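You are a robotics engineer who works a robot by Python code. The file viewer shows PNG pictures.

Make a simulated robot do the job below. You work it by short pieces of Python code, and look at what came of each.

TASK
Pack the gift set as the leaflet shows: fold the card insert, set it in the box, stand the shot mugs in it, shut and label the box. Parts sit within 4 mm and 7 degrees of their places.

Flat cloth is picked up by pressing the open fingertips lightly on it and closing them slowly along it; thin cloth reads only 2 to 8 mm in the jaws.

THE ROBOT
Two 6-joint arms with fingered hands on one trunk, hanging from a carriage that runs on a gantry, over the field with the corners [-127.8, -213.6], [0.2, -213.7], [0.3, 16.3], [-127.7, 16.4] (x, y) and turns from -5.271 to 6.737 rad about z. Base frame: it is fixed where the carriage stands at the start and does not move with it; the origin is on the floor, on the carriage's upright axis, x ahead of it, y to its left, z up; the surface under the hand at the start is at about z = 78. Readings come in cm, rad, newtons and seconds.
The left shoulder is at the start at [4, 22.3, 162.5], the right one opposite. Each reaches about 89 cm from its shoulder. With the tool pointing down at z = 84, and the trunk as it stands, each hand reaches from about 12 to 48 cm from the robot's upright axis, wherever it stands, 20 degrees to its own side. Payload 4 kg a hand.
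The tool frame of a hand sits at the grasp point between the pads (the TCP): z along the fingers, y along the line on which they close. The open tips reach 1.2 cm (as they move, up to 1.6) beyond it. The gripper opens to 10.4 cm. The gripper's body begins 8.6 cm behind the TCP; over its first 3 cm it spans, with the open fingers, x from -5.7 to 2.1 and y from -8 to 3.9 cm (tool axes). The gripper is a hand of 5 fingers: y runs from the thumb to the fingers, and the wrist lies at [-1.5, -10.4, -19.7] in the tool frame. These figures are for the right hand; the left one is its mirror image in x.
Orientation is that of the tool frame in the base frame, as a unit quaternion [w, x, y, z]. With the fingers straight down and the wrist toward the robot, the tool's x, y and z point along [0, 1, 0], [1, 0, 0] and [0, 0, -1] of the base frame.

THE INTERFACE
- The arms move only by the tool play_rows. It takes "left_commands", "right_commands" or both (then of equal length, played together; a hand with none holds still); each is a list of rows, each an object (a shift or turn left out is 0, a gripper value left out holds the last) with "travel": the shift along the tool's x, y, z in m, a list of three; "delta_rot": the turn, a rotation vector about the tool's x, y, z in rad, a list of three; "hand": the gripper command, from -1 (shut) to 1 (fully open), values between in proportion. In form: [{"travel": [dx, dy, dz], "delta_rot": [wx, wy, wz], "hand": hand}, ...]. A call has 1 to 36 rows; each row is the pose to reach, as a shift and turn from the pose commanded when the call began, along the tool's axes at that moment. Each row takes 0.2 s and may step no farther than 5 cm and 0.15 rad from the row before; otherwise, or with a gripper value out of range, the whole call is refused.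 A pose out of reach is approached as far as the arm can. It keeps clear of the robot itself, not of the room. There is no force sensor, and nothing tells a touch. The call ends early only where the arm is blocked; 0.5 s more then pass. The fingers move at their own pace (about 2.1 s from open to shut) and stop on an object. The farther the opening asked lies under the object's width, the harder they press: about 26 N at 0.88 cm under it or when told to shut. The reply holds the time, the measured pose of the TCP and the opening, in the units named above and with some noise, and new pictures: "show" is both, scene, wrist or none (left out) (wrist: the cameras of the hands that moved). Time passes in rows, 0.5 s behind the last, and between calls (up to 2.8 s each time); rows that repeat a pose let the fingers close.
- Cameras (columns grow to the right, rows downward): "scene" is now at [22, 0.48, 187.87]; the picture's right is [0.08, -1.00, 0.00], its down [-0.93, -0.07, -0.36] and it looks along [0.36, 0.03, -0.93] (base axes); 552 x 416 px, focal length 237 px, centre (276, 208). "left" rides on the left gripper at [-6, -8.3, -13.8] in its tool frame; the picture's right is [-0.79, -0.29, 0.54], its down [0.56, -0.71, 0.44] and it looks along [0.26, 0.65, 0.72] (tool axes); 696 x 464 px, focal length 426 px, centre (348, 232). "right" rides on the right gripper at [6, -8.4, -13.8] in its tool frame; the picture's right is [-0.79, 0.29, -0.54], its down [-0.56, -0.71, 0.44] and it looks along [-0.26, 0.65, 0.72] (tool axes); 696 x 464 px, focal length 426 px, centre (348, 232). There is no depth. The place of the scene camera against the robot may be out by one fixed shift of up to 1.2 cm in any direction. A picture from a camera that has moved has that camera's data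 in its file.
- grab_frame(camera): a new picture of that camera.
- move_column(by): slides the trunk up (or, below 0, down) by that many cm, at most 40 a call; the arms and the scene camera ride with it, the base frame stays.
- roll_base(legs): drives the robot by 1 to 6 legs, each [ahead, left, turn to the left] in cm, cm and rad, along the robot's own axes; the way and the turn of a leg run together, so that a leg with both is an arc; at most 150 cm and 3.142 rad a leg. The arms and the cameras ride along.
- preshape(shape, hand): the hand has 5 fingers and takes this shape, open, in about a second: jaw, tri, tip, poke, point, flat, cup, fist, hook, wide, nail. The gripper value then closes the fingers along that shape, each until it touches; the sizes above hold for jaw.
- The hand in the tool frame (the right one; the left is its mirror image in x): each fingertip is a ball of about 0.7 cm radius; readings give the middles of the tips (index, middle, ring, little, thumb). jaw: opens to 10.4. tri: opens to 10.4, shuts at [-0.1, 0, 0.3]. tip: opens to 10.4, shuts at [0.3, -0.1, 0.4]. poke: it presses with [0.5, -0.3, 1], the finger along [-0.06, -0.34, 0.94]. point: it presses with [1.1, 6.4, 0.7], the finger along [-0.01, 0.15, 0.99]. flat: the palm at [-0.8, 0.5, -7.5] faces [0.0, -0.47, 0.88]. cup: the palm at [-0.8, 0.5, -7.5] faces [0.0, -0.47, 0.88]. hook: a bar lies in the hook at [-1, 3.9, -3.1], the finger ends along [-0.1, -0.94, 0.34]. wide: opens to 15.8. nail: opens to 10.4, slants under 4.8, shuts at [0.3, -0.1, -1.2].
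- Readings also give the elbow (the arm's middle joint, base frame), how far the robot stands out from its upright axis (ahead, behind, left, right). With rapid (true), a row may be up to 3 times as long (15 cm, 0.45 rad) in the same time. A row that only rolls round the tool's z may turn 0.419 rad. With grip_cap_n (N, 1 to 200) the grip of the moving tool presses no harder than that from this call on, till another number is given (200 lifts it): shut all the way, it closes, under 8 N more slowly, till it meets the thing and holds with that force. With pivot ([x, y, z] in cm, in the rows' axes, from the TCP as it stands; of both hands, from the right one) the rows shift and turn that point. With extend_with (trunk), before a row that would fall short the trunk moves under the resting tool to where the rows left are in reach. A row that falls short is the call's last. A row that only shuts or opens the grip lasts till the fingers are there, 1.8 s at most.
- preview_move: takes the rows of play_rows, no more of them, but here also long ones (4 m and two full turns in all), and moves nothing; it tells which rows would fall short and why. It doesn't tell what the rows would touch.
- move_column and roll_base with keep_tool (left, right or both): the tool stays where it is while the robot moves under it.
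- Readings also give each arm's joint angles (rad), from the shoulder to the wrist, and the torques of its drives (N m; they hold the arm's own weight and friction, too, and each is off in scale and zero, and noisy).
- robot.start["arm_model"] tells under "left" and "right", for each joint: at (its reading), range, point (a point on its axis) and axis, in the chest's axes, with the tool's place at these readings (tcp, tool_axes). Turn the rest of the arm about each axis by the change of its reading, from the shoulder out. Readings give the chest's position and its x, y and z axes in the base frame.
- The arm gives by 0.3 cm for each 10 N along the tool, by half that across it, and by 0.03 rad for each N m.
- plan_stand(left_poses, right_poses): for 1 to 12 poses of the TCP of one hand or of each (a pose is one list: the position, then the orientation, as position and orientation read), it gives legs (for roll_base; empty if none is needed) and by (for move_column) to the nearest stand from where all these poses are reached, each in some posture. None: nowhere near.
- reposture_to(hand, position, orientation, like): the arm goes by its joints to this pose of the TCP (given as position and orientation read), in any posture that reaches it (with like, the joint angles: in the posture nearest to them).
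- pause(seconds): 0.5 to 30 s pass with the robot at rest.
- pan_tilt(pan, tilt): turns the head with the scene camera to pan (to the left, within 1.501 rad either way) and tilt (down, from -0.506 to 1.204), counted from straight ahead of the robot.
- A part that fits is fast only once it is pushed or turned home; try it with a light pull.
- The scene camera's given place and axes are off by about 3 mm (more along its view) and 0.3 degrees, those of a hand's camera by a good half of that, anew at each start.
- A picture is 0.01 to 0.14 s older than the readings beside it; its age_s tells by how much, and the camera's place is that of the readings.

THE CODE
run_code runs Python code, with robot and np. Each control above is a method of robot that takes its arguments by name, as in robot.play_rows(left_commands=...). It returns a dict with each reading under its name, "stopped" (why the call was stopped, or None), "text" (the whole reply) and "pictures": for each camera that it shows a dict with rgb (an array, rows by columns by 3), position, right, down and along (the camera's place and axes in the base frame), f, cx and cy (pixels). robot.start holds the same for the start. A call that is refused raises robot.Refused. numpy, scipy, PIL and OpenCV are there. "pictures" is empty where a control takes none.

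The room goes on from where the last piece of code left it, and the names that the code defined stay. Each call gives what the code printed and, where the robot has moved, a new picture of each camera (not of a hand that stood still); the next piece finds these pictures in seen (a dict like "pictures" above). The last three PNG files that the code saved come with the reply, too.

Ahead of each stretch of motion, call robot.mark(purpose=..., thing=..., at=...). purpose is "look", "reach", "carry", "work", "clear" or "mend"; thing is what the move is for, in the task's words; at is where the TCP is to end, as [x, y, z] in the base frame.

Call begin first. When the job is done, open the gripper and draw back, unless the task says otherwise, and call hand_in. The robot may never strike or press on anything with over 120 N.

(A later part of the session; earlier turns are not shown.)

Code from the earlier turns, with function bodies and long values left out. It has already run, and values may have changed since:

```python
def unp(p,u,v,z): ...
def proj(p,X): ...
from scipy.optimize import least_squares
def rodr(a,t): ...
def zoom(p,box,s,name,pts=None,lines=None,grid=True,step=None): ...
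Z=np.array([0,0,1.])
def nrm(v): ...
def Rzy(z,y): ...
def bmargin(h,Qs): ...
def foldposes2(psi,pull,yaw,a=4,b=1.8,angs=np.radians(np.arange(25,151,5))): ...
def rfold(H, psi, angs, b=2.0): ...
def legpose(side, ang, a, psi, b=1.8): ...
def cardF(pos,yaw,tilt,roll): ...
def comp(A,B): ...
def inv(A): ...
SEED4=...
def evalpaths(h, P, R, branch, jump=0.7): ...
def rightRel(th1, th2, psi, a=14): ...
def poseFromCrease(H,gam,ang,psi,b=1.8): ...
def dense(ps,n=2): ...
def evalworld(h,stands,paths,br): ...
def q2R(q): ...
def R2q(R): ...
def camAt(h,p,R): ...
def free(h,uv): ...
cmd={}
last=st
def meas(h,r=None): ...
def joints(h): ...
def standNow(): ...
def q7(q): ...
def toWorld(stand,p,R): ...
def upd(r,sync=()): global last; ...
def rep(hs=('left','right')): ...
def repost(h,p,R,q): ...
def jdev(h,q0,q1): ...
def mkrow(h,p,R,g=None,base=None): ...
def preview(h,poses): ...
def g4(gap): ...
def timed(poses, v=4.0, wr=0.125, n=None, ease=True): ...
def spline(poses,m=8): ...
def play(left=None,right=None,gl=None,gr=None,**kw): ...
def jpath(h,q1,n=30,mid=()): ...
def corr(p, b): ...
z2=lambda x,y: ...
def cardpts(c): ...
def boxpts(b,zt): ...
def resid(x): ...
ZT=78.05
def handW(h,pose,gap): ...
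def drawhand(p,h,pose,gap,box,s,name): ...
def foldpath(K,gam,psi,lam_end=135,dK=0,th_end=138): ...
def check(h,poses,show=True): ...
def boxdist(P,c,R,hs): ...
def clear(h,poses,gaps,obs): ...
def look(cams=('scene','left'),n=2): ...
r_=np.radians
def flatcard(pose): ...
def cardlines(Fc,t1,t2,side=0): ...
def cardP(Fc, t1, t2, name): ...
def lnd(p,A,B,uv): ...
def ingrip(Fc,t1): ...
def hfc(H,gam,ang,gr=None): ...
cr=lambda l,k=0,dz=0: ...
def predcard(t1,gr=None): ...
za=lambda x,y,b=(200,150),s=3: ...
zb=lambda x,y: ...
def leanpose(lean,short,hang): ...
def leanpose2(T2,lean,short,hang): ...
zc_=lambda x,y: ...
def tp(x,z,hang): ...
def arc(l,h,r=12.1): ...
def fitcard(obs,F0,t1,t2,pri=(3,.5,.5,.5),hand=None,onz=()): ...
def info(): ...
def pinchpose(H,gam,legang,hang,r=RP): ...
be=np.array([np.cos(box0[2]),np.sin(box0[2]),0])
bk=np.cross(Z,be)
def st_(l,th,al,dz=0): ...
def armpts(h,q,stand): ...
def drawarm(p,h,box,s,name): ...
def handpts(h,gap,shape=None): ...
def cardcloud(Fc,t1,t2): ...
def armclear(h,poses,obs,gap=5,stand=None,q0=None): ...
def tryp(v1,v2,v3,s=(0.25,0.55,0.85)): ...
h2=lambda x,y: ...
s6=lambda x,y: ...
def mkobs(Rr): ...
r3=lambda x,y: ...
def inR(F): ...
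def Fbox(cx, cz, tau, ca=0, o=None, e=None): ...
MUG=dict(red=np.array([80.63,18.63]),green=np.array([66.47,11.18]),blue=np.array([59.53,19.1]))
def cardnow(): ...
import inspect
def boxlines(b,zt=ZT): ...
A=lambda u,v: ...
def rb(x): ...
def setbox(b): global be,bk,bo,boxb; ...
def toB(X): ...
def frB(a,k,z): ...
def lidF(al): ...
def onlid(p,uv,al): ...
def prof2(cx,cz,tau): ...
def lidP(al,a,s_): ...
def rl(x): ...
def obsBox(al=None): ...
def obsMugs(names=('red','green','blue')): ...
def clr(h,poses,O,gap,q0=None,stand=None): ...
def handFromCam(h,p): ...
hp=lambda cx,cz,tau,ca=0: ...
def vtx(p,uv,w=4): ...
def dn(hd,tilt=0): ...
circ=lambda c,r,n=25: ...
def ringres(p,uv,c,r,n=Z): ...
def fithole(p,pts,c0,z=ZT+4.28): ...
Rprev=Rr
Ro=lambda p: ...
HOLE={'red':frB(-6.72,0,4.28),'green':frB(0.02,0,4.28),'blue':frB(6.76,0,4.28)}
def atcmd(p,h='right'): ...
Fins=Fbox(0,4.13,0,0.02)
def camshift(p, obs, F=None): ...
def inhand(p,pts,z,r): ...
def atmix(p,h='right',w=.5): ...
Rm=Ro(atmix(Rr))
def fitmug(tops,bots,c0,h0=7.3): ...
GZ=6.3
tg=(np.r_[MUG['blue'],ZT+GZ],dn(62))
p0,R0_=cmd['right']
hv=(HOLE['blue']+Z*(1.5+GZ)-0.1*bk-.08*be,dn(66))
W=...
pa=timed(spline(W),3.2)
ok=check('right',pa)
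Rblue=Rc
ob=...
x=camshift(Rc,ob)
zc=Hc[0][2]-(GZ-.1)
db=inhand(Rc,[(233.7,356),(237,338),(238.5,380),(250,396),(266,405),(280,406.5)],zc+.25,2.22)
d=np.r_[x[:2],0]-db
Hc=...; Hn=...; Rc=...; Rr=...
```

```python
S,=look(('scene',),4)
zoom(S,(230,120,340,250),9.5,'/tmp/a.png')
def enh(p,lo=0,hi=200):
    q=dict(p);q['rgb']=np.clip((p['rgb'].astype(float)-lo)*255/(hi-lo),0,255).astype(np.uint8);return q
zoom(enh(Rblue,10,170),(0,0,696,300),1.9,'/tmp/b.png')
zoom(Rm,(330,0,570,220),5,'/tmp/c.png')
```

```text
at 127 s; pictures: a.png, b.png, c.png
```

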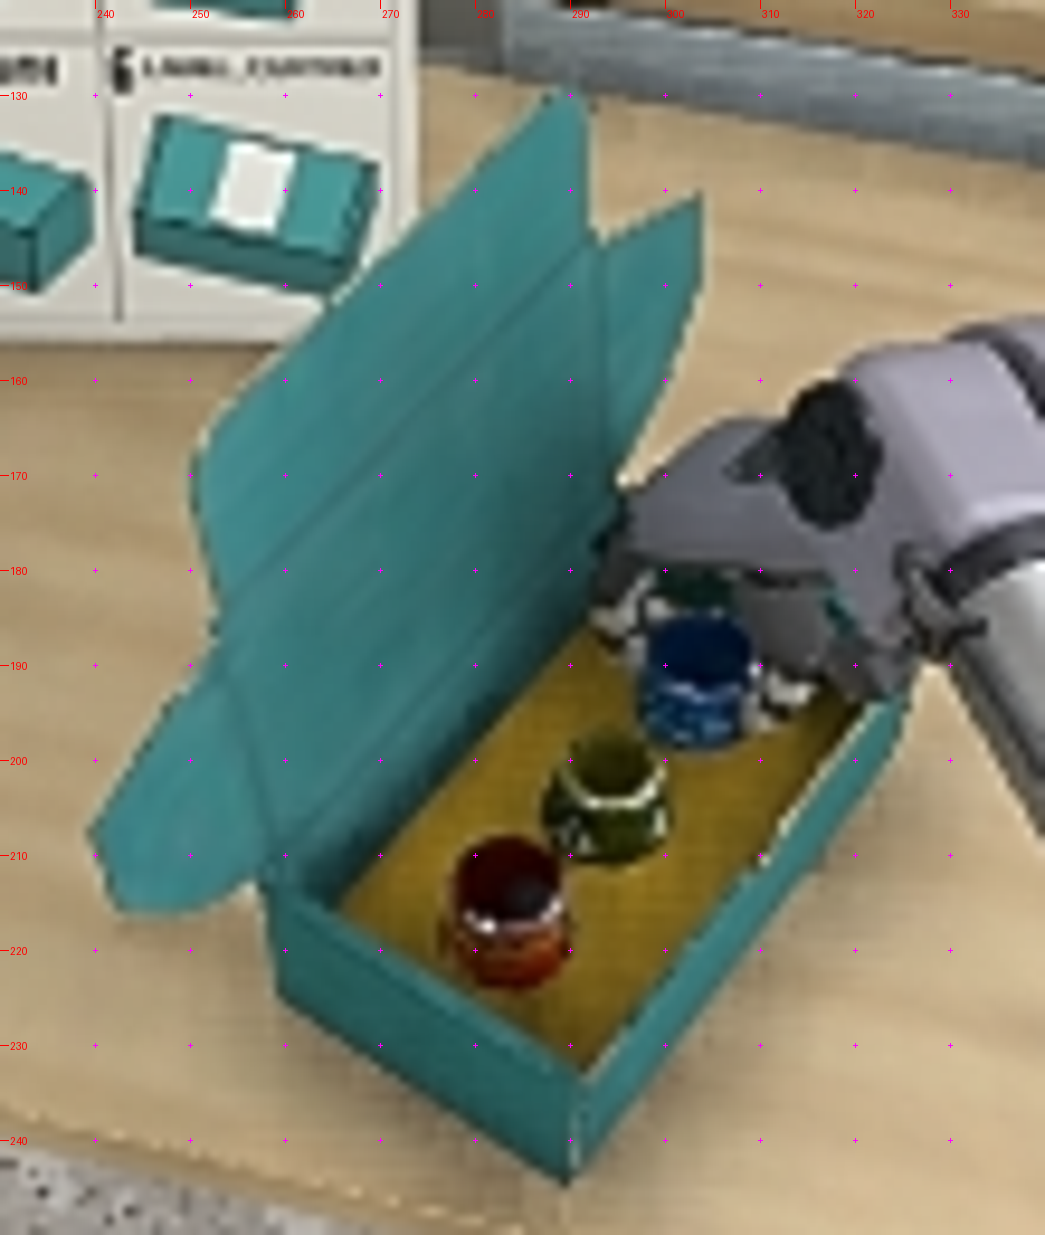

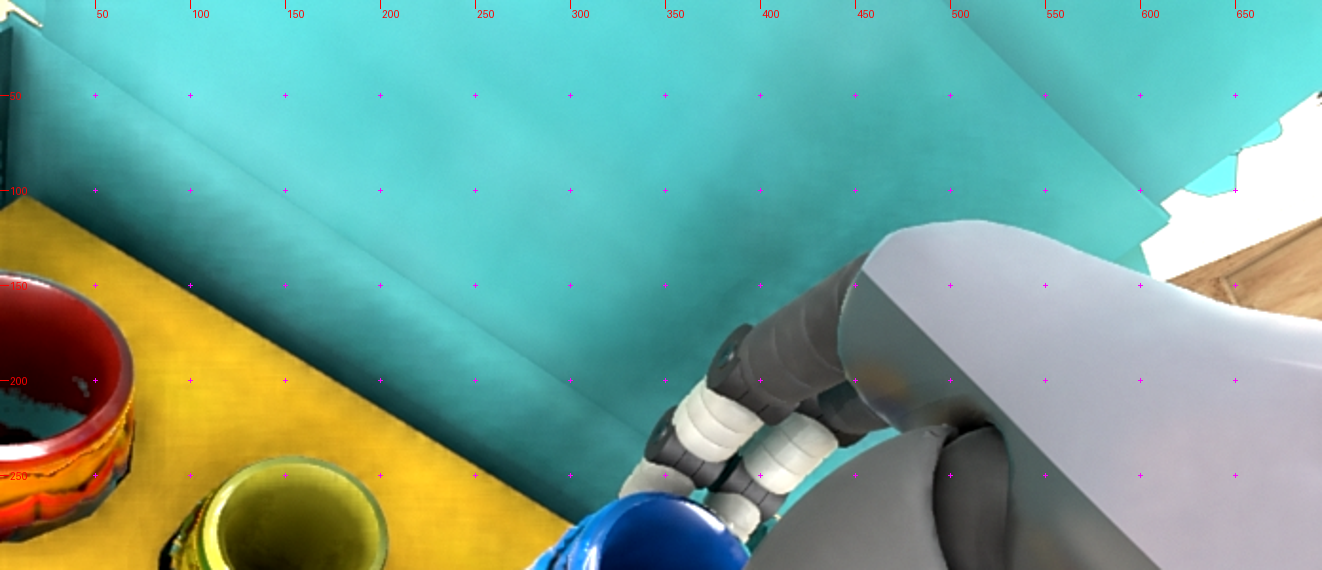

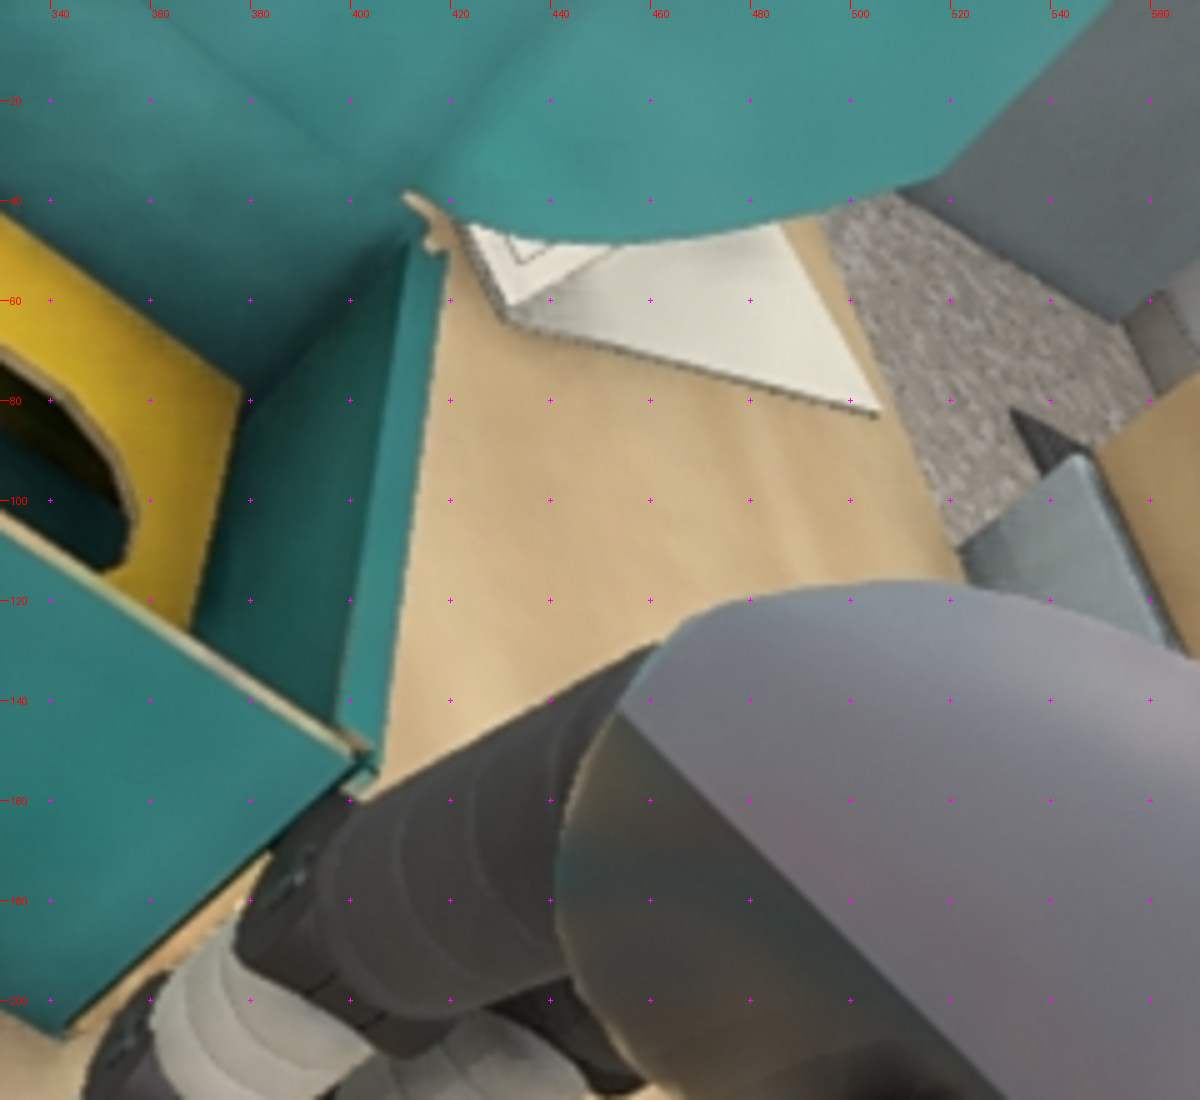

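```python
def LP(x,a,s_):
    hk,hz,al,da=x[:4];return frB(a+da,hk-s_*np.cos(al),hz+s_*np.sin(al))
Rb2=dict(Rblue);Rb2['position']=Rblue['position']-(0.05*be-0.11*bk+.1*Z)
def rl(x):
    a0,sL,s0,aw,s1,s2=x[4:]
    ob=[(Rb2,(21,13.5),-a0,0),(Rb2,(615.5,114),a0,sL),(Rb2,(600,128),a0,s0),(Rm,(410.5,38.5),a0,0),(Rm,(518,34.5),aw,s2),(Ro(Rprev),(265.5,43.5),a0,0),
        (S,(303.7,140.7),aw,s1),(S,(293.3,145.7),a0,s0),(S,(239.2,207.7),-aw,s1),(S,(242.3,215.7),-aw,s2)]
    r=[(proj(p,LP(x,a,s_))-np.array(uv))/(0.6 if p is S else 2.5) for p,uv,a,s_ in ob]
    r.append([lnd(Rb2,LP(x,-5,0),LP(x,5,0),np.array([340,232.]))/2.5,lnd(Rb2,LP(x,5,sL),LP(x,10,sL),np.array([502,8.]))/2.5,(x[1]-8.1)/.2])
    return np.concatenate(r)
s=least_squares(rl,[7.2,8.13,1.7,0,11,13.5,12.9,18.2,10.4,6],loss='soft_l1');LX=s.x
print(np.round(s.x,2).tolist(),np.degrees(s.x[2]),np.round(s.fun,1),np.sqrt(np.diag(np.linalg.inv(s.jac.T@s.jac))))
HK,HZ,AL=s.x[:3]
for uv in[(288,129.2),(291.5,131),(270,146),(254,163),(250,169),(252.8,185)]:print('S',uv,onlid(S,uv,AL))
for uv in[(422,44),(432,47),(450,49),(470,47.3),(490,43),(518,34.5),(552,0)]:print('Rm',uv,onlid(Rm,uv,AL))
for uv in[(612,106),(695,47)]:print('Rb',uv,onlid(Rb2,uv,AL))
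for n,uv in[('outer back',(419.5,51)),('outer front',(405.5,153)),('inner front',(397,143)),('inner back',(412,49))]:print(n,toB(unp(Rm,*uv,ZT+8.13)))
```

```text
[7.5, 8.3, 1.67, -0.13, 11.21, 13.23, 12.6, 18.28, 10.35, 5.87] 95.85646498976654 [-0.2  1.1  0.2  1.4  0.4  0.   0.3  0.2 -0.1 -0.2 -0.7  0.1 -0.7  0.2 -1.2  1.8 -0.2 -0.1 -0.5  0.3  1.4  0.4  1. ] [0.2  0.17 0.03 0.1  0.1  0.18 0.19 0.12 0.32 0.23]
S (288, 129.2) [ 8.85 21.23]
S (291.5, 131) [10.75 19.35]
S (270, 146) [-0.73 21.34]
S (254, 163) [-8.54 20.76]
S (250, 169) [-10.55  20.06]
S (252.8, 185) [-10.94  13.55]
Rm (422, 44) [12.14  0.25]
Rm (432, 47) [13.03  0.59]
Rm (450, 49) [14.44  1.43]
Rm (470, 47.3) [15.75  2.61]
Rm (490, 43) [16.86  3.93]
Rm (518, 34.5) [18.2   5.86]
Rm (552, 0) [18.17  9.29]
Rb (612, 106) [10.54 13.41]
Rb (695, 47) [10.58 16.36]
outer back [12.25  7.05  8.13]
outer front [12.29 -6.86  8.13]
inner front [11.46 -6.43  8.13]
inner back [11.43  6.45  8.13]
at 127 s; pictures: none, as the robot has not moved
```

```python
c=frB(-0.08,0,0);setbox([c[0],c[1],boxb[2],*boxb[3:]])
A0=11.2;SL=13.3;FLD=7.8;HZ=8.3
def lidf(al,hk=6.75):
    al=r_(al);u=-np.cos(al)*bk+np.sin(al)*Z;m=-np.sin(al)*bk-np.cos(al)*Z
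    return frB(0,hk+.15,HZ),u,m
def wingf(sg,th,al,hk):
    o_,u,m=lidf(al,hk);th=r_(th)
    return o_+sg*A0*be,u,np.cos(th)*sg*be+np.sin(th)*m,-np.cos(th)*m+np.sin(th)*sg*be
def wingpose(sg,th,al,hk,sig,ysign,d=5.0,s_=9.3,lead=0):
    c,u,w,n=wingf(sg,th,al,hk);P=c+s_*u+d*w
    _,_,w2,n2=wingf(sg,th+lead,al,hk)
    z=-np.cos(r_(sig))*u-np.sin(r_(sig))*w2
    return P-0.3*z,Rzy(z,ysign*n2)
def wingpath(sg,ysign,s0,s1,s2):
    L=[wingpose(sg,th,96-6*min(1,th/40),7.5-.75*min(1,th/40),s0+(s1-s0)*th/96,ysign) for th in np.linspace(0,96,11)]
    L+=[wingpose(sg,96-6*t,90-42*t,6.75,s1+(s2-s1)*t,ysign) for t in np.linspace(0,1,6)[1:]]
    return L
print(robot.start['arm_model']['left']['joints'] if 'joints' in robot.start['arm_model']['left'] else robot.start['arm_model']['left'])
```

```text
{'at': [-0.06667, 0.207, 0.0, 1.61356, 0.19984, -0.90024, 0.01117], 'range': [[-1.15192, 2.96706], [-0.40143, 2.56563], [0.0, 0.0], [0.03491, 2.51327], [-2.86234, 2.86234], [-2.00713, 2.00713], [-3.00197, 3.00197]], 'point': [[4.0, 15.24, 0.0], [4.0, 22.3, 0.0], [3.33, 24.42, -10.08], [4.78, 29.37, -33.8], [14.59, 29.91, -37.01], [35.64, 35.98, -37.49], [38.95, 35.98, -41.88]], 'axis': [[0.0, -1.0, 0.0], [0.9978, 0.0, -0.0666], [0.0, 0.0, 0.0], [-0.0137, -0.9787, -0.205], [-0.9997, 0.0088, 0.0248], [-0.009, -0.9999, -0.0067], [-0.6019, 0.0001, 0.7986]], 'slides': [False, False, False, False, False, False, False], 'tcp': [46.09, 34.48, -57.21], 'tool_axes': [[0.0, 1.0, -0.0001], [1.0, 0.0, 0.0001], [0.0001, -0.0001, -1.0]]}
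at 127 s; pictures: none, as the robot has not moved
```

```python
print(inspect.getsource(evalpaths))
heads=np.arange(0.3,1.31,0.1);zs=[116,122,127,131,137,143]
def scan(h,path,br=-1):
    st=[(-0.2,16.3,a,z) for z in zs for a in heads]
    r=evalworld(h,st,[path]*len(st),br);return r
r=scan('right',wingpath(1,1,0,10,10));print(type(r),[np.shape(x) for x in r] if isinstance(r,tuple) else np.shape(r))
```

```text
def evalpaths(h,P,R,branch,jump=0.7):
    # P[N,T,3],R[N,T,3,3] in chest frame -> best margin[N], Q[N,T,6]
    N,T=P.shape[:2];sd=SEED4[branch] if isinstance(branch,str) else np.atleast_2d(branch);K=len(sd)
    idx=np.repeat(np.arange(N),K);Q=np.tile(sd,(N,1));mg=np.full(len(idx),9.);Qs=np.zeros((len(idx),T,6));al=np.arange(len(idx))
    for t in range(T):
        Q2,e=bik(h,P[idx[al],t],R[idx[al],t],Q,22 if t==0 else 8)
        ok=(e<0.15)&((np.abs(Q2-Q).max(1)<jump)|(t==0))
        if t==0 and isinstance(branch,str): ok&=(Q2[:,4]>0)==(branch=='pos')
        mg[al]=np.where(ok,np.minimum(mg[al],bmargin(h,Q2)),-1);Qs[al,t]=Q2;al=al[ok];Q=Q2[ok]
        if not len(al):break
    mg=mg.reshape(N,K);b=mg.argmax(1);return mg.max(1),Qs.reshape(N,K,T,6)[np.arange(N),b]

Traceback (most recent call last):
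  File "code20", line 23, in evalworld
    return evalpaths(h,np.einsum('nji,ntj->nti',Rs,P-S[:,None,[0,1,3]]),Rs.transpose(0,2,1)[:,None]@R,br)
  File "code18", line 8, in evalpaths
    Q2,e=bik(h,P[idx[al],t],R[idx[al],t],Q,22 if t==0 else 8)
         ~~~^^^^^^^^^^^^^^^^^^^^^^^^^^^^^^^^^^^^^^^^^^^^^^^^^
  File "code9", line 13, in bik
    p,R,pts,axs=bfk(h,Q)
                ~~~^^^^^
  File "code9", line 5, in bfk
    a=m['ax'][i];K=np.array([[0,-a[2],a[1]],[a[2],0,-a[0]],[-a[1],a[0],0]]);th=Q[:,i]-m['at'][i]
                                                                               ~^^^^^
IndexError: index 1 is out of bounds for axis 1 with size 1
at 127 s; pictures: none, as the robot has not moved
```

```python
print(SEED4.keys())
def scan(h,path,br='neg',show=True,lab=''):
    st=[(-0.2,16.3,a,z) for z in zs for a in heads]
    mg,Q=evalworld(h,st,[path]*len(st),br);mg=mg.reshape(len(zs),len(heads))
    if show:
        print(lab,h,br)
        for z,row in zip(zs,mg):print(z,' '.join('  . ' if v<0 else '%4.2f'%v for v in row))
    return mg,Q.reshape(len(zs),len(heads),len(path),6)
print('   ',' '.join('%4.1f'%a for a in heads))
for sg_ in[(0,10,10),(-15,0,10),(10,10,10)]:scan('right',wingpath(1,1,*sg_),lab=sg_)
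for sg_ in[(20,20,20),(40,40,40),(30,15,-10)]:
    for br in('neg','pos'):scan('left',wingpath(-1,-1,*sg_),br,lab=sg_)
```

```text
dict_keys(['neg', 'pos'])
     0.3  0.4  0.5  0.6  0.7  0.8  0.9  1.0  1.1  1.2  1.3
(0, 10, 10) right neg
116   .    .    .    .    .    .    .    .    .    .    . 
122   .    .    .    .    .    .    .    .    .    .    . 
127   .    .    .    .    .    .    .    .  0.15   .    . 
131   .    .    .    .    .    .    .    .    .    .    . 
137   .    .    .    .    .    .    .    .    .    .    . 
143   .    .    .    .    .    .    .    .    .    .    . 
(-15, 0, 10) right neg
116   .    .    .    .    .    .  0.20   .    .    .    . 
122   .    .    .    .    .    .  0.29 0.21   .    .    . 
127   .    .    .    .    .    .  0.38 0.30 0.15   .    . 
131   .    .    .    .    .    .  0.34 0.39 0.31   .    . 
137   .    .    .    .    .    .    .  0.41 0.30   .    . 
143   .    .    .    .    .    .    .    .    .    .    . 
(10, 10, 10) right neg
116   .    .    .    .    .    .    .    .    .    .    . 
122   .    .    .    .    .    .    .    .    .    .    . 
127   .    .    .    .    .    .    .    .    .    .    . 
131   .    .    .    .    .    .    .    .    .    .    . 
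137   .    .    .    .    .    .    .    .    .    .    . 
143   .    .    .    .    .    .    .    .    .    .    . 
(20, 20, 20) left neg
116   .    .    .    .    .    .    .    .    .    .    . 
122   .    .    .    .    .    .    .    .    .    .    . 
127   .    .    .    .    .    .    .    .    .    .    . 
131   .    .    .    .    .    .    .    .    .    .    . 
137   .    .    .    .    .    .    .    .    .    .    . 
143   .    .    .    .    .    .    .    .    .    .    . 
(20, 20, 20) left pos
116   .    .    .    .    .    .    .    .    .    .    . 
122   .    .    .    .    .    .    .    .    .    .    . 
127   .    .    .    .    .    .    .    .    .    .    . 
131   .    .    .    .    .    .    .    .    .    .    . 
137   .    .    .    .    .    .    .    .    .    .    . 
143   .    .    .    .    .    .    .    .    .    .    . 
(40, 40, 40) left neg
116   .    .    .    .    .    .    .    .    .    .    . 
122   .    .    .    .    .    .    .    .    .    .    . 
127   .    .    .    .    .    .    .    .    .    .    . 
131   .    .    .    .    .    .    .    .    .    .    . 
137   .    .    .    .    .    .    .    .    .    .    . 
143   .    .    .    .    .    .    .    .    .    .    . 
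(40, 40, 40) left pos
116   .    .    .    .    .    .    .    .    .    .    . 
122   .    .    .    .    .    .    .    .    .    .    . 
127   .    .    .    .    .    .    .    .    .    .    . 
131   .    .    .    .    .    .    .    .    .    .    . 
137   .    .    .    .    .    .    .    .    .    .    . 
143   .    .    .    .    .    .    .    .    .    .    . 
(30, 15, -10) left neg
116   .    .    .    .    .    .    .    .    .    .    . 
122   .    .    .    .    .    .    .    .    .    .    . 
127   .    .    .    .    .    .    .    .    .    .    . 
131   .    .    .    .    .    .    .    .    .    .    . 
137   .    .    .    .    .    .    .    .    .    .    . 
143   .    .    .    .    .    .    .    .    .    .    . 
(30, 15, -10) left pos
116   .    .    .    .    .    .    .    .    .    .    . 
122   .    .    .    .    .    .    .    .    .    .    . 
127   .    .    .    .    .    .    .    .    .    .    . 
131   .    .    .    .    .    .    .    .    .    .    . 
137   .    .    .    .    .    .    .    .    .    .    . 
143   .    .    .    .    .    .    .    .    .    .    .
at 127 s; pictures: none, as the robot has not moved
```

```python
def feas(h,stand,poses,br='neg'):
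    mg,Q=evalworld(h,[stand]*len(poses),[[p] for p in poses],br);return mg,Q[:,0]
sigs=[-30,-15,0,15,30,45,60,75,90,105]
for hd,zz in((0.6,127),(0.9,127),(1.0,131)):
  for ys in(1,-1):
    print('heading',hd,'z',zz,'fingers outside' if ys>0 else 'thumb outside','sig',sigs)
    for th,al in[(0,96),(20,93),(40,90),(60,90),(80,90),(96,90),(92,70),(90,50)]:
        ps=[wingpose(-1,th,al,7,sg_,ys) for sg_ in sigs]
        m1,_=feas('left',(-0.2,16.3,hd,zz),ps,'neg');m2,_=feas('left',(-0.2,16.3,hd,zz),ps,'pos')
        print('%3d %3d'%(th,al),' '.join('  . ' if v<0 else '%4.2f'%v for v in m1),' | ',' '.join('  . ' if v<0 else '%4.2f'%v for v in m2))
```

```text
heading 0.6 z 127 fingers outside sig [-30, -15, 0, 15, 30, 45, 60, 75, 90, 105]
  0  96   .    .    .    .    .    .    .    .    .  0.01  |    .    .    .    .    .    .    .    .  0.03   . 
 20  93   .    .    .    .    .    .    .    .    .    .   |    .    .    .    .    .    .    .    .    .    . 
 40  90   .    .    .    .    .    .    .    .    .    .   |    .    .    .    .    .    .    .    .    .    . 
 60  90   .    .    .    .    .    .    .    .    .    .   |    .    .    .    .    .    .    .    .    .    . 
 80  90   .    .    .    .    .    .    .    .    .    .   |    .    .    .    .    .    .    .    .    .    . 
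 96  90   .    .    .    .    .    .    .    .    .    .   |    .    .    .    .    .    .    .    .    .    . 
 92  70   .    .    .    .    .    .    .    .    .    .   |    .    .    .    .    .    .    .    .    .    . 
 90  50   .    .    .    .    .    .    .    .    .    .   |    .    .    .    .    .    .    .    .    .    . 
heading 0.6 z 127 thumb outside sig [-30, -15, 0, 15, 30, 45, 60, 75, 90, 105]
  0  96   .    .    .    .    .  0.21 0.26 0.26   .    .   |    .    .    .    .    .    .  0.34 0.35 0.05   . 
 20  93   .    .    .  0.06 0.06 0.07 0.10 0.15 0.20   .   |    .    .    .  0.05 0.23 0.25 0.27 0.27 0.25 0.23
 40  90   .    .    .    .    .    .    .    .    .    .   |    .    .  0.11 0.15 0.14 0.13 0.12 0.11 0.08 0.07
 60  90   .    .    .    .    .    .    .    .    .    .   |    .    .  0.13 0.05   .    .    .    .    .    . 
 80  90   .    .    .    .    .    .    .    .    .    .   |    .  0.14 0.02   .    .    .    .    .    .    . 
 96  90 0.00   .    .    .    .    .    .    .    .    .   |  0.17 0.10   .    .    .    .    .    .    .    . 
 92  70   .    .    .    .    .    .    .    .    .    .   |  0.02   .    .    .    .    .    .    .    .    . 
 90  50   .    .    .    .    .    .    .    .    .    .   |    .    .    .    .    .    .    .    .    .    . 
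heading 0.9 z 127 fingers outside sig [-30, -15, 0, 15, 30, 45, 60, 75, 90, 105]
  0  96   .    .    .    .    .    .    .    .    .    .   |    .    .    .    .    .    .    .    .    .    . 
 20  93   .    .    .    .    .    .    .    .    .    .   |    .    .    .    .    .    .    .    .    .    . 
 40  90   .    .    .    .    .    .    .    .    .    .   |    .    .    .    .    .    .    .    .    .    . 
 60  90   .    .    .    .    .    .    .    .    .    .   |    .    .    .    .    .    .    .    .    .    . 
 80  90   .    .    .    .    .    .    .    .    .    .   |    .    .    .    .    .    .    .    .    .    . 
 96  90   .    .    .    .    .    .    .    .    .    .   |    .    .    .    .    .    .    .    .    .    . 
 92  70   .    .    .    .    .    .    .    .    .    .   |    .    .    .    .    .    .    .    .    .    . 
 90  50   .    .    .    .    .    .    .    .    .    .   |    .    .    .    .    .    .    .    .    .    . 
heading 0.9 z 127 thumb outside sig [-30, -15, 0, 15, 30, 45, 60, 75, 90, 105]
  0  96   .    .    .    .    .    .    .    .    .    .   |    .    .    .    .    .    .    .    .    .    . 
 20  93   .    .    .    .    .    .    .    .    .    .   |    .    .    .    .    .    .    .  0.01 0.01   . 
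 40  90   .    .    .    .    .    .    .    .    .    .   |    .    .    .    .    .    .    .    .    .    . 
 60  90   .    .    .    .    .    .    .    .    .    .   |    .    .    .    .    .    .    .    .    .    . 
 80  90   .    .    .    .    .    .    .    .    .    .   |    .    .    .    .    .    .    .    .    .    . 
 96  90   .    .    .    .    .    .    .    .    .    .   |    .    .    .    .    .    .    .    .    .    . 
 92  70   .    .    .    .    .    .    .    .    .    .   |    .    .    .    .    .    .    .    .    .    . 
 90  50   .    .    .    .    .    .    .    .    .    .   |    .    .    .    .    .    .    .    .    .    . 
heading 1.0 z 131 fingers outside sig [-30, -15, 0, 15, 30, 45, 60, 75, 90, 105]
  0  96   .    .    .    .    .    .    .    .    .    .   |    .    .    .    .    .    .    .    .    .    . 
 20  93   .    .    .    .    .    .    .    .    .    .   |    .    .    .    .    .    .    .    .    .    . 
 40  90   .    .    .    .    .    .    .    .    .    .   |    .    .    .    .    .    .    .    .    .    . 
 60  90   .    .    .    .    .    .    .    .    .    .   |    .    .    .    .    .    .    .    .    .    . 
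 80  90   .    .    .    .    .    .    .    .    .    .   |    .    .    .    .    .    .    .    .    .    . 
 96  90   .    .    .    .    .    .    .    .    .    .   |    .    .    .    .    .    .    .    .    .    . 
 92  70   .    .    .    .    .    .    .    .    .    .   |    .    .    .    .    .    .    .    .    .    . 
 90  50   .    .    .    .    .    .    .    .    .    .   |    .    .    .    .    .    .    .    .    .    . 
heading 1.0 z 131 thumb outside sig [-30, -15, 0, 15, 30, 45, 60, 75, 90, 105]
  0  96   .    .    .    .    .    .    .    .    .    .   |    .    .    .    .    .    .    .    .    .    . 
 20  93   .    .    .    .    .    .    .    .    .    .   |    .    .    .    .    .    .    .    .    .    . 
 40  90   .    .    .    .    .    .    .    .    .    .   |    .    .    .    .    .    .    .    .    .    . 
 60  90   .    .    .    .    .    .    .    .    .    .   |    .    .    .    .    .    .    .    .    .    . 
 80  90   .    .    .    .    .    .    .    .    .    .   |    .    .    .    .    .    .    .    .    .    . 
 96  90   .    .    .    .    .    .    .    .    .    .   |    .    .    .    .    .    .    .    .    .    . 
 92  70   .    .    .    .    .    .    .    .    .    .   |    .    .    .    .    .    .    .    .    .    . 
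 90  50   .    .    .    .    .    .    .    .    .    .   |    .    .    .    .    .    .    .    .    .    .
at 127 s; pictures: none, as the robot has not moved
```

```python
def table(h,sg,ys,stand,rows,sigs=sigs,**kw):
    print(h,stand,'fingers outside' if ys>0 else 'thumb outside','sig',sigs)
    for th,al in rows:
        ps=[wingpose(sg,th,al,7,s__,ys,**kw) for s__ in sigs]
        m1,_=feas(h,stand,ps,'neg');m2,_=feas(h,stand,ps,'pos')
        print('%3d %3d'%(th,al),' '.join('  . ' if v<0 else '%4.2f'%v for v in m1),' | ',' '.join('  . ' if v<0 else '%4.2f'%v for v in m2))
rows=[(0,96),(30,93),(60,90),(96,90),(92,70),(90,50)]
for hd,zz in((0.1,127),(0.3,127),(0.3,140),(0.45,127)):
    st=(-0.2,16.3,hd,zz)
    table('left',-1,1,st,rows);table('left',-1,-1,st,rows);table('right',1,1,st,rows)
```

```text
45 0.30 0.15 0.01   .  0.08 0.16
 96  90 0.39 0.34 0.28 0.13   .    .    .    .  0.02 0.11  |  0.11 0.11 0.17   .    .    .    .    .    .    . 
 92  70 0.34 0.17 0.02   .    .    .    .  0.03 0.12 0.05  |  0.19 0.07   .    .    .    .    .    .    .    . 
 90  50 0.08   .    .    .    .    .  0.06 0.11   .    .   |    .    .    .    .    .    .    .    .  0.01   . 
right (-0.2, 16.3, 0.1, 127) fingers outside sig [-30, -15, 0, 15, 30, 45, 60, 75, 90, 105]
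  0  96   .    .    .    .    .    .    .    .    .    .   |    .    .    .    .    .    .    .    .    .    . 
 30  93   .    .    .    .    .    .    .    .    .    .   |    .    .    .    .    .    .    .    .    .    . 
 60  90   .    .    .    .    .    .    .    .    .    .   |    .    .    .    .    .    .    .    .    .    . 
 96  90   .    .    .    .    .    .    .    .    .    .   |    .    .    .    .    .  0.02   .    .    .    . 
 92  70   .    .    .    .    .  0.01 0.08   .    .    .   |    .    .    .    .    .    .    .    .    .    . 
 90  50   .    .  0.00 0.03 0.08   .    .    .    .    .   |    .    .    .    .  0.10   .    .    .    .    . 
left (-0.2, 16.3, 0.3, 127) fingers outside sig [-30, -15, 0, 15, 30, 45, 60, 75, 90, 105]
  0  96 0.02 0.01 0.00 0.01 0.02 0.04 0.07 0.11 0.13 0.12  |  0.10 0.12 0.18 0.11   .    .    .    .    .  0.14
 30  93   .    .    .    .    .    .    .    .  0.00 0.10  |    .    .  0.01 0.03   .    .    .    .    .    . 
 60  90   .    .    .    .    .    .    .    .    .    .   |    .    .    .    .    .    .    .    .    .    . 
 96  90   .    .    .    .    .    .    .    .    .    .   |    .    .    .    .    .    .    .    .    .    . 
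 92  70   .    .    .    .    .    .    .    .    .    .   |    .    .    .    .    .    .    .    .    .    . 
 90  50   .    .    .    .    .    .    .    .    .    .   |    .    .    .    .    .    .    .    .    .    . 
left (-0.2, 16.3, 0.3, 127) thumb outside sig [-30, -15, 0, 15, 30, 45, 60, 75, 90, 105]
  0  96   .    .    .    .  0.04 0.20 0.39 0.46 0.13   .   |    .    .    .  0.13 0.17 0.29 0.42 0.51 0.52 0.42
 30  93   .    .  0.02 0.09 0.24 0.35 0.37 0.40 0.44   .   |    .    .  0.17 0.26 0.43 0.58 0.59 0.55 0.48 0.42
 60  90 0.18 0.15 0.19 0.12 0.02   .    .    .    .    .   |  0.14 0.30 0.34 0.25 0.13 0.05 0.03 0.16 0.12 0.03
 96  90 0.29 0.17 0.04   .    .    .    .    .    .    .   |  0.26 0.27   .    .    .    .    .    .    .    . 
 92  70 0.09   .    .    .    .    .    .    .    .    .   |  0.19   .    .    .    .    .    .    .    .    . 
 90  50   .    .    .    .    .    .    .    .    .    .   |    .    .    .    .    .    .    .    .    .    . 
right (-0.2, 16.3, 0.3, 127) fingers outside sig [-30, -15, 0, 15, 30, 45, 60, 75, 90, 105]
  0  96   .    .    .    .    .    .    .    .    .    .   |    .    .    .    .    .    .    .    .    .    . 
 30  93   .    .    .    .    .    .    .    .    .    .   |    .    .    .    .    .    .    .    .    .    . 
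 60  90   .    .    .    .    .    .    .    .    .    .   |    .    .    .    .    .    .    .    .    .    . 
 96  90   .    .    .    .  0.07 0.08 0.11 0.15 0.11   .   |    .    .    .    .  0.07   .    .    .  0.15   . 
 92  70   .    .  0.09 0.11 0.14 0.18 0.21 0.38   .    .   |    .    .  0.07   .    .    .  0.22 0.22   .    . 
 90  50 0.00 0.12 0.16 0.20 0.23 0.31   .    .    .    .   |  0.18   .    .    .  0.00 0.27   .    .    .    . 
left (-0.2, 16.3, 0.3, 140) fingers outside sig [-30, -15, 0, 15, 30, 45, 60, 75, 90, 105]
  0  96   .  0.05 0.05 0.07 0.09 0.12 0.16 0.20 0.12   .   |    .  0.20 0.25 0.10   .    .    .    .  0.21 0.22
 30  93   .    .    .    .    .    .    .    .  0.15 0.19  |    .    .  0.13 0.10 0.07 0.06 0.05 0.03   .  0.02
 60  90   .    .    .    .    .    .    .    .    .    .   |    .    .    .  0.05   .    .    .    .    .    . 
 96  90   .    .    .    .    .    .    .    .    .    .   |    .    .    .    .    .    .    .    .    .    . 
 92  70   .    .    .    .    .    .    .    .    .    .   |    .    .    .    .    .    .    .    .    .    . 
 90  50   .    .    .    .    .    .    .    .    .    .   |    .    .    .    .    .    .    .    .    .    . 
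left (-0.2, 16.3, 0.3, 140) thumb outside sig [-30, -15, 0, 15, 30, 45, 60, 75, 90, 105]
  0  96   .    .    .    .  0.30 0.37 0.30   .    .    .   |    .    .    .    .    .  0.37 0.39 0.18   .    . 
 30  93   .    .  0.34 0.34 0.35 0.37 0.39 0.43   .    .   |    .    .  0.02 0.51 0.53 0.54 0.52 0.47 0.42 0.39
 60  90   .  0.30 0.24 0.17 0.09 0.02   .  0.01   .    .   |    .  0.36 0.37 0.27 0.19 0.15 0.27 0.16 0.07 0.10
 96  90 0.31 0.21 0.09   .    .    .    .    .  0.03   .   |  0.47 0.31 0.03   .    .    .    .    .    .    . 
 92  70 0.14 0.02   .    .    .    .    .  0.05   .    .   |  0.23   .    .    .    .    .    .    .    .    . 
 90  50   .    .    .    .    .  0.03   .    .    .    .   |    .    .    .    .    .    .    .    .    .    . 
right (-0.2, 16.3, 0.3, 140) fingers outside sig [-30, -15, 0, 15, 30, 45, 60, 75, 90, 105]
  0  96   .    .    .    .    .    .    .    .    .    .   |    .    .    .    .    .    .    .    .    .    . 
 30  93   .    .    .    .    .    .    .    .    .    .   |    .    .    .    .    .    .    .    .    .    . 
 60  90   .    .    .    .    .    .    .    .    .    .   |    .    .    .    .    .    .    .    .    .    . 
 96  90   .    .    .    .    .    .    .    .    .    .   |    .    .    .    .    .    .    .    .    .    . 
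 92  70   .    .    .    .    .    .    .    .    .    .   |    .    .    .    .    .    .    .    .    .    . 
 90  50   .    .    .    .    .    .    .    .    .    .   |    .    .    .    .    .    .    .    .    .    . 
left (-0.2, 16.3, 0.45, 127) fingers outside sig [-30, -15, 0, 15, 30, 45, 60, 75, 90, 105]
  0  96   .    .    .    .    .    .    .    .    .  0.11  |    .  0.02 0.05 0.10 0.02   .    .    .    .  0.04
 30  93   .    .    .    .    .    .    .    .    .  0.00  |    .    .    .    .    .    .    .    .    .    . 
 60  90   .    .    .    .    .    .    .    .    .    .   |    .    .    .    .    .    .    .    .    .    . 
 96  90   .    .    .    .    .    .    .    .    .    .   |    .    .    .    .    .    .    .    .    .    . 
 92  70   .    .    .    .    .    .    .    .    .    .   |    .    .    .    .    .    .    .    .    .    . 
 90  50   .    .    .    .    .    .    .    .    .    .   |    .    .    .    .    .    .    .    .    .    . 
left (-0.2, 16.3, 0.45, 127) thumb outside sig [-30, -15, 0, 15, 30, 45, 60, 75, 90, 105]
  0  96   .    .    .    .  0.10 0.18 0.31 0.39 0.08   .   |    .    .    .    .  0.26 0.30 0.39 0.46 0.45 0.20
 30  93   .    .  0.16 0.15 0.15 0.15 0.16 0.19 0.25   .   |    .    .  0.25 0.30 0.37 0.38 0.39 0.37 0.33 0.28
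 60  90   .  0.14 0.06   .    .    .    .    .    .    .   |    .  0.31 0.25 0.13 0.03   .  0.02 0.05   .    . 
 96  90 0.13 0.02   .    .    .    .    .    .    .    .   |  0.32 0.17   .    .    .    .    .    .    .    . 
 92  70   .    .    .    .    .    .    .    .    .    .   |  0.09   .    .    .    .    .    .    .    .    . 
 90  50   .    .    .    .    .    .    .    .    .    .   |    .    .    .    .    .    .    .    .    .    . 
right (-0.2, 16.3, 0.45, 127) fingers outside sig [-30, -15, 0, 15, 30, 45, 60, 75, 90, 105]
  0  96   .    .    .    .    .    .    .    .    .    .   |    .    .    .    .    .    .    .    .    .    . 
 30  93   .    .    .    .    .    .    .    .    .    .   |    .    .    .    .    .    .    .    .    .    . 
 60  90   .    .    .  0.32 0.39 0.47 0.53   .    .    .   |    .    .    .    .    .    .    .    .    .    . 
 96  90   .    .    .  0.18 0.20 0.22 0.25 0.28   .    .   |    .    .    .  0.15   .    .    .    .    .  0.28
 92  70   .  0.20 0.23 0.26 0.30 0.33 0.30 0.20   .    .   |    .  0.18   .    .    .    .  0.18 0.35 0.14   . 
 90  50 0.23 0.27 0.31 0.35 0.38 0.24 0.07   .    .    .   |  0.08   .    .    .    .  0.30 0.38   .    .    .
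at 127 s; pictures: none, as the robot has not moved
```

```python
rows=[(0,96),(20,96),(40,96),(60,96),(80,96),(100,96)]
for hd in(0.8,1.0):table('right',-1,1,(-0.2,16.3,hd,131.15),rows)
rows=[(0,96),(30,93),(60,90),(96,90),(92,70),(90,47)]
for hd in(1.0,0.75,0.55):table('right',1,1,(-0.2,16.3,hd,131.15),rows,sigs=[-30,-22,-15,-8,0,8,15,22,30,45],d=5.3)
```

```text
right (-0.2, 16.3, 0.8, 131.15) fingers outside sig [-30, -15, 0, 15, 30, 45, 60, 75, 90, 105]
  0  96 0.41 0.35 0.22 0.10   .    .    .    .  0.02 0.10  |  0.17 0.18 0.04   .    .    .    .    .    .    . 
 20  96 0.26 0.26 0.30 0.20 0.08   .    .    .  0.10 0.19  |  0.41 0.42 0.29 0.07   .    .    .    .    .    . 
 40  96 0.16 0.13 0.18 0.28 0.25 0.16 0.10 0.07 0.10 0.06  |    .  0.28 0.34 0.36 0.25 0.15 0.07 0.08 0.32 0.20
 60  96   .  0.04 0.05 0.15 0.31 0.44 0.43 0.44 0.48   .   |    .  0.20 0.21 0.33 0.51 0.60 0.66 0.70 0.59 0.49
 80  96   .    .    .  0.02 0.19 0.42 0.68 0.67 0.36   .   |    .    .  0.10 0.18 0.35 0.58 0.82 0.80 0.74 0.67
100  96   .    .    .    .  0.02 0.21 0.43 0.46 0.12   .   |    .    .    .  0.06 0.16 0.31 0.46 0.56 0.56 0.46
right (-0.2, 16.3, 1.0, 131.15) fingers outside sig [-30, -15, 0, 15, 30, 45, 60, 75, 90, 105]
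  0  96 0.48 0.39 0.36 0.35 0.21 0.12 0.08 0.10 0.16 0.24  |  0.03 0.01 0.04   .    .    .    .    .    .    . 
 20  96 0.30 0.30 0.30 0.36 0.34 0.21 0.13 0.12 0.25 0.39  |  0.42 0.39 0.39 0.29 0.03   .    .    .    .    . 
 40  96 0.09 0.15 0.22 0.32 0.46 0.47 0.37 0.32 0.31 0.23  |  0.20 0.29 0.40 0.54 0.45 0.27 0.06   .    .  0.19
 60  96   .    .  0.09 0.26 0.48 0.44 0.39 0.41 0.46   .   |  0.08 0.10 0.24 0.44 0.69 0.77 0.71 0.49 0.37 0.52
 80  96   .    .    .  0.12 0.41 0.59 0.52 0.53 0.14   .   |    .    .  0.05 0.24 0.51 0.82 0.95 0.81 0.80 0.87
100  96   .    .    .    .  0.17 0.47 0.76 0.39   .    .   |    .    .    .  0.03 0.23 0.45 0.65 0.76 0.73 0.60
right (-0.2, 16.3, 1.0, 131.15) fingers outside sig [-30, -22, -15, -8, 0, 8, 15, 22, 30, 45]
  0  96 0.90 0.87 0.73 0.45   .    .    .    .    .    .   |  0.23 0.33 0.40   .    .    .    .    .    .    . 
 30  93 0.82 0.81 0.80 0.79 0.80 0.81 0.83 0.82 0.65   .   |    .    .  0.01 0.04 0.09 0.16 0.25 0.35   .    . 
 60  90 0.63 0.62 0.62 0.63 0.67 0.74 0.83 0.94 1.02 0.73  |  0.03   .    .    .    .    .    .    .    .    . 
 96  90   .  0.40 0.37 0.37 0.39 0.44 0.50 0.59 0.71 0.90  |    .  0.19 0.06   .    .    .    .    .    .    . 
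 92  70 0.37 0.40 0.45 0.52 0.63 0.77 0.88 0.87 0.88 0.31  |    .    .    .    .    .    .    .    .    .    . 
 90  47 0.64 0.77 0.90 0.92 0.89 0.71 0.49   .    .    .   |    .    .    .    .    .    .    .  0.02 0.35 0.53
right (-0.2, 16.3, 0.75, 131.15) fingers outside sig [-30, -22, -15, -8, 0, 8, 15, 22, 30, 45]
  0  96 0.33   .    .    .    .    .    .    .    .    .   |  0.00   .    .    .    .    .    .    .    .    . 
 30  93 0.49 0.52 0.52 0.50 0.42   .    .    .    .    .   |    .    .    .    .  0.11   .    .    .    .    . 
 60  90 0.00 0.43 0.51 0.54 0.59 0.63 0.68 0.72 0.77 0.85  |  0.20 0.15 0.00   .    .    .    .    .    .    . 
 96  90   .    .    .  0.37 0.46 0.48 0.50 0.52 0.54 0.58  |    .    .    .  0.23 0.11 0.00   .    .    .    . 
 92  70 0.48 0.50 0.52 0.55 0.58 0.61 0.63 0.65 0.67 0.53  |  0.16 0.04   .    .    .    .    .    .    .    . 
 90  47 0.58 0.61 0.64 0.66 0.69 0.70 0.57 0.38   .    .   |    .    .    .    .    .    .    .    .    .  0.24
right (-0.2, 16.3, 0.55, 131.15) fingers outside sig [-30, -22, -15, -8, 0, 8, 15, 22, 30, 45]
  0  96   .    .    .    .    .    .    .    .    .    .   |    .    .    .    .    .    .    .    .    .    . 
 30  93   .    .    .    .    .    .    .    .    .    .   |    .    .    .    .    .    .    .    .    .    . 
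 60  90   .    .    .    .  0.24 0.40 0.43 0.47 0.51 0.58  |    .    .    .    .    .    .    .    .    .    . 
 96  90   .    .    .    .    .  0.27 0.28 0.29 0.31 0.34  |    .    .    .    .    .  0.18 0.09 0.01   .    . 
 92  70   .  0.27 0.30 0.32 0.34 0.36 0.38 0.40 0.41 0.44  |    .  0.22 0.12 0.02   .    .    .    .    .    . 
 90  47 0.35 0.37 0.39 0.41 0.43 0.46 0.47 0.40 0.25 0.22  |    .    .    .    .    .    .    .    .  0.17 0.44
at 127 s; pictures: none, as the robot has not moved
```

```python
def Rhpr(h,p,r):
    z=np.array([np.cos(r_(h))*np.cos(r_(p)),np.sin(r_(h))*np.cos(r_(p)),-np.sin(r_(p))]);up=nrm(Z-z*(z@Z))
    return Rzy(z,rodr(z,r_(r))@up)
def tipsL(R,shape='tri'):
    T=np.array([[-.6,.7,.4],[1,.7,.4],[0,-.8,.3]]+([[2.6,.8,0]] if shape=='jaw' else []));return T@R.T
def pushpose(P,n,R,h='left',shape='tri',extra=0):
    T=tipsL(R,shape)
    if h=='right':T=(T@R*[-1,1,1])@R.T
    i=np.argmin(T@n);return P+n*(0.72+extra)-T[i],R
def nearpush(th,al,R,d=5.0,s_=8.8,extra=0,hk=6.75):
    c,u,w,n=wingf(-1,th,al,hk);return pushpose(c+s_*u+d*w+.15*n,n,R,extra=extra)
def lpath(R):
    L=[nearpush(th,90,R) for th in(25,50,75,97)]+[nearpush(92,al,R,4.5,9.3) for al in(70,47)]
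    L+=[(frB(-15,3,13),R),(frB(-13,9,10),R),pushpose(frB(-8,7,6.5),bk,R)]
    return L
res=[]
cands=[(h,p,r) for h in(-75,-60,-45,-30) for p in(10,25,40,55) for r in(-30,0,30,60,90)]
for hd in(0.4,0.5,0.6):
    st=(-0.2,16.3,hd,131.15)
    for br in('neg','pos'):
        mg,Q=evalworld('left',[st]*len(cands),[lpath(Rhpr(*c)) for c in cands],br)
        o_=np.argsort(-mg)[:7];print(hd,br,[(cands[i],round(mg[i],2)) for i in o_]);print('   ',Q[o_[0],0],Q[o_[0],-1])
```

```text
0.4 neg [((-45, 55, -30), np.float64(0.12)), ((-30, 55, 0), np.float64(0.1)), ((-30, 40, -30), np.float64(0.09)), ((-75, 10, -30), np.float64(-1.0)), ((-75, 10, 90), np.float64(-1.0)), ((-75, 25, -30), np.float64(-1.0)), ((-75, 10, 30), np.float64(-1.0))]
    [ 0.37 -0.06  1.61  0.84 -1.14 -0.55] [ 0.68 -0.08  0.79  1.09 -0.82 -1.04]
0.4 pos [((-30, 55, -30), np.float64(0.24)), ((-30, 40, -30), np.float64(0.2)), ((-45, 55, -30), np.float64(0.19)), ((-30, 55, 0), np.float64(0.06)), ((-75, 10, 90), np.float64(-1.0)), ((-75, 10, -30), np.float64(-1.0)), ((-75, 10, 30), np.float64(-1.0))]
    [ 0.28  0.06  1.45 -2.24  0.79  2.54] [ 0.58 -0.1   0.62 -1.73  0.47  1.76]
0.5 neg [((-30, 40, -30), np.float64(0.01)), ((-75, 10, -30), np.float64(-1.0)), ((-75, 10, 30), np.float64(-1.0)), ((-75, 10, 0), np.float64(-1.0)), ((-75, 10, 90), np.float64(-1.0)), ((-75, 25, -30), np.float64(-1.0)), ((-75, 25, 0), np.float64(-1.0))]
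    [ 0.25 -0.2   1.61  0.91 -0.82 -0.65] [ 0.67 -0.16  0.67  1.57 -0.59 -1.41]
0.5 pos [((-30, 55, -30), np.float64(0.14)), ((-75, 10, -30), np.float64(-1.0)), ((-75, 10, 30), np.float64(-1.0)), ((-75, 10, 0), np.float64(-1.0)), ((-75, 10, 90), np.float64(-1.0)), ((-75, 25, -30), np.float64(-1.0)), ((-75, 25, 0), np.float64(-1.0))]
    [ 0.33 -0.06  1.36 -2.27  0.83  2.44] [ 0.69 -0.2   0.39 -1.6   0.46  1.54]
0.6 neg [((-75, 10, -30), np.float64(-1.0)), ((-75, 10, 0), np.float64(-1.0)), ((-75, 10, 30), np.float64(-1.0)), ((-75, 10, 60), np.float64(-1.0)), ((-75, 10, 90), np.float64(-1.0)), ((-75, 25, -30), np.float64(-1.0)), ((-75, 25, 0), np.float64(-1.0))]
    [ 0.79 -0.05  0.55  1.9  -1.53 -1.26] [0. 0. 0. 0. 0. 0.]
0.6 pos [((-75, 10, -30), np.float64(-1.0)), ((-75, 10, 0), np.float64(-1.0)), ((-75, 10, 30), np.float64(-1.0)), ((-75, 10, 60), np.float64(-1.0)), ((-75, 10, 90), np.float64(-1.0)), ((-75, 25, -30), np.float64(-1.0)), ((-75, 25, 0), np.float64(-1.0))]
    [ 1.   -0.05  0.1   1.91 -1.6  -1.48] [0. 0. 0. 0. 0. 0.]
at 127 s; pictures: none, as the robot has not moved
```

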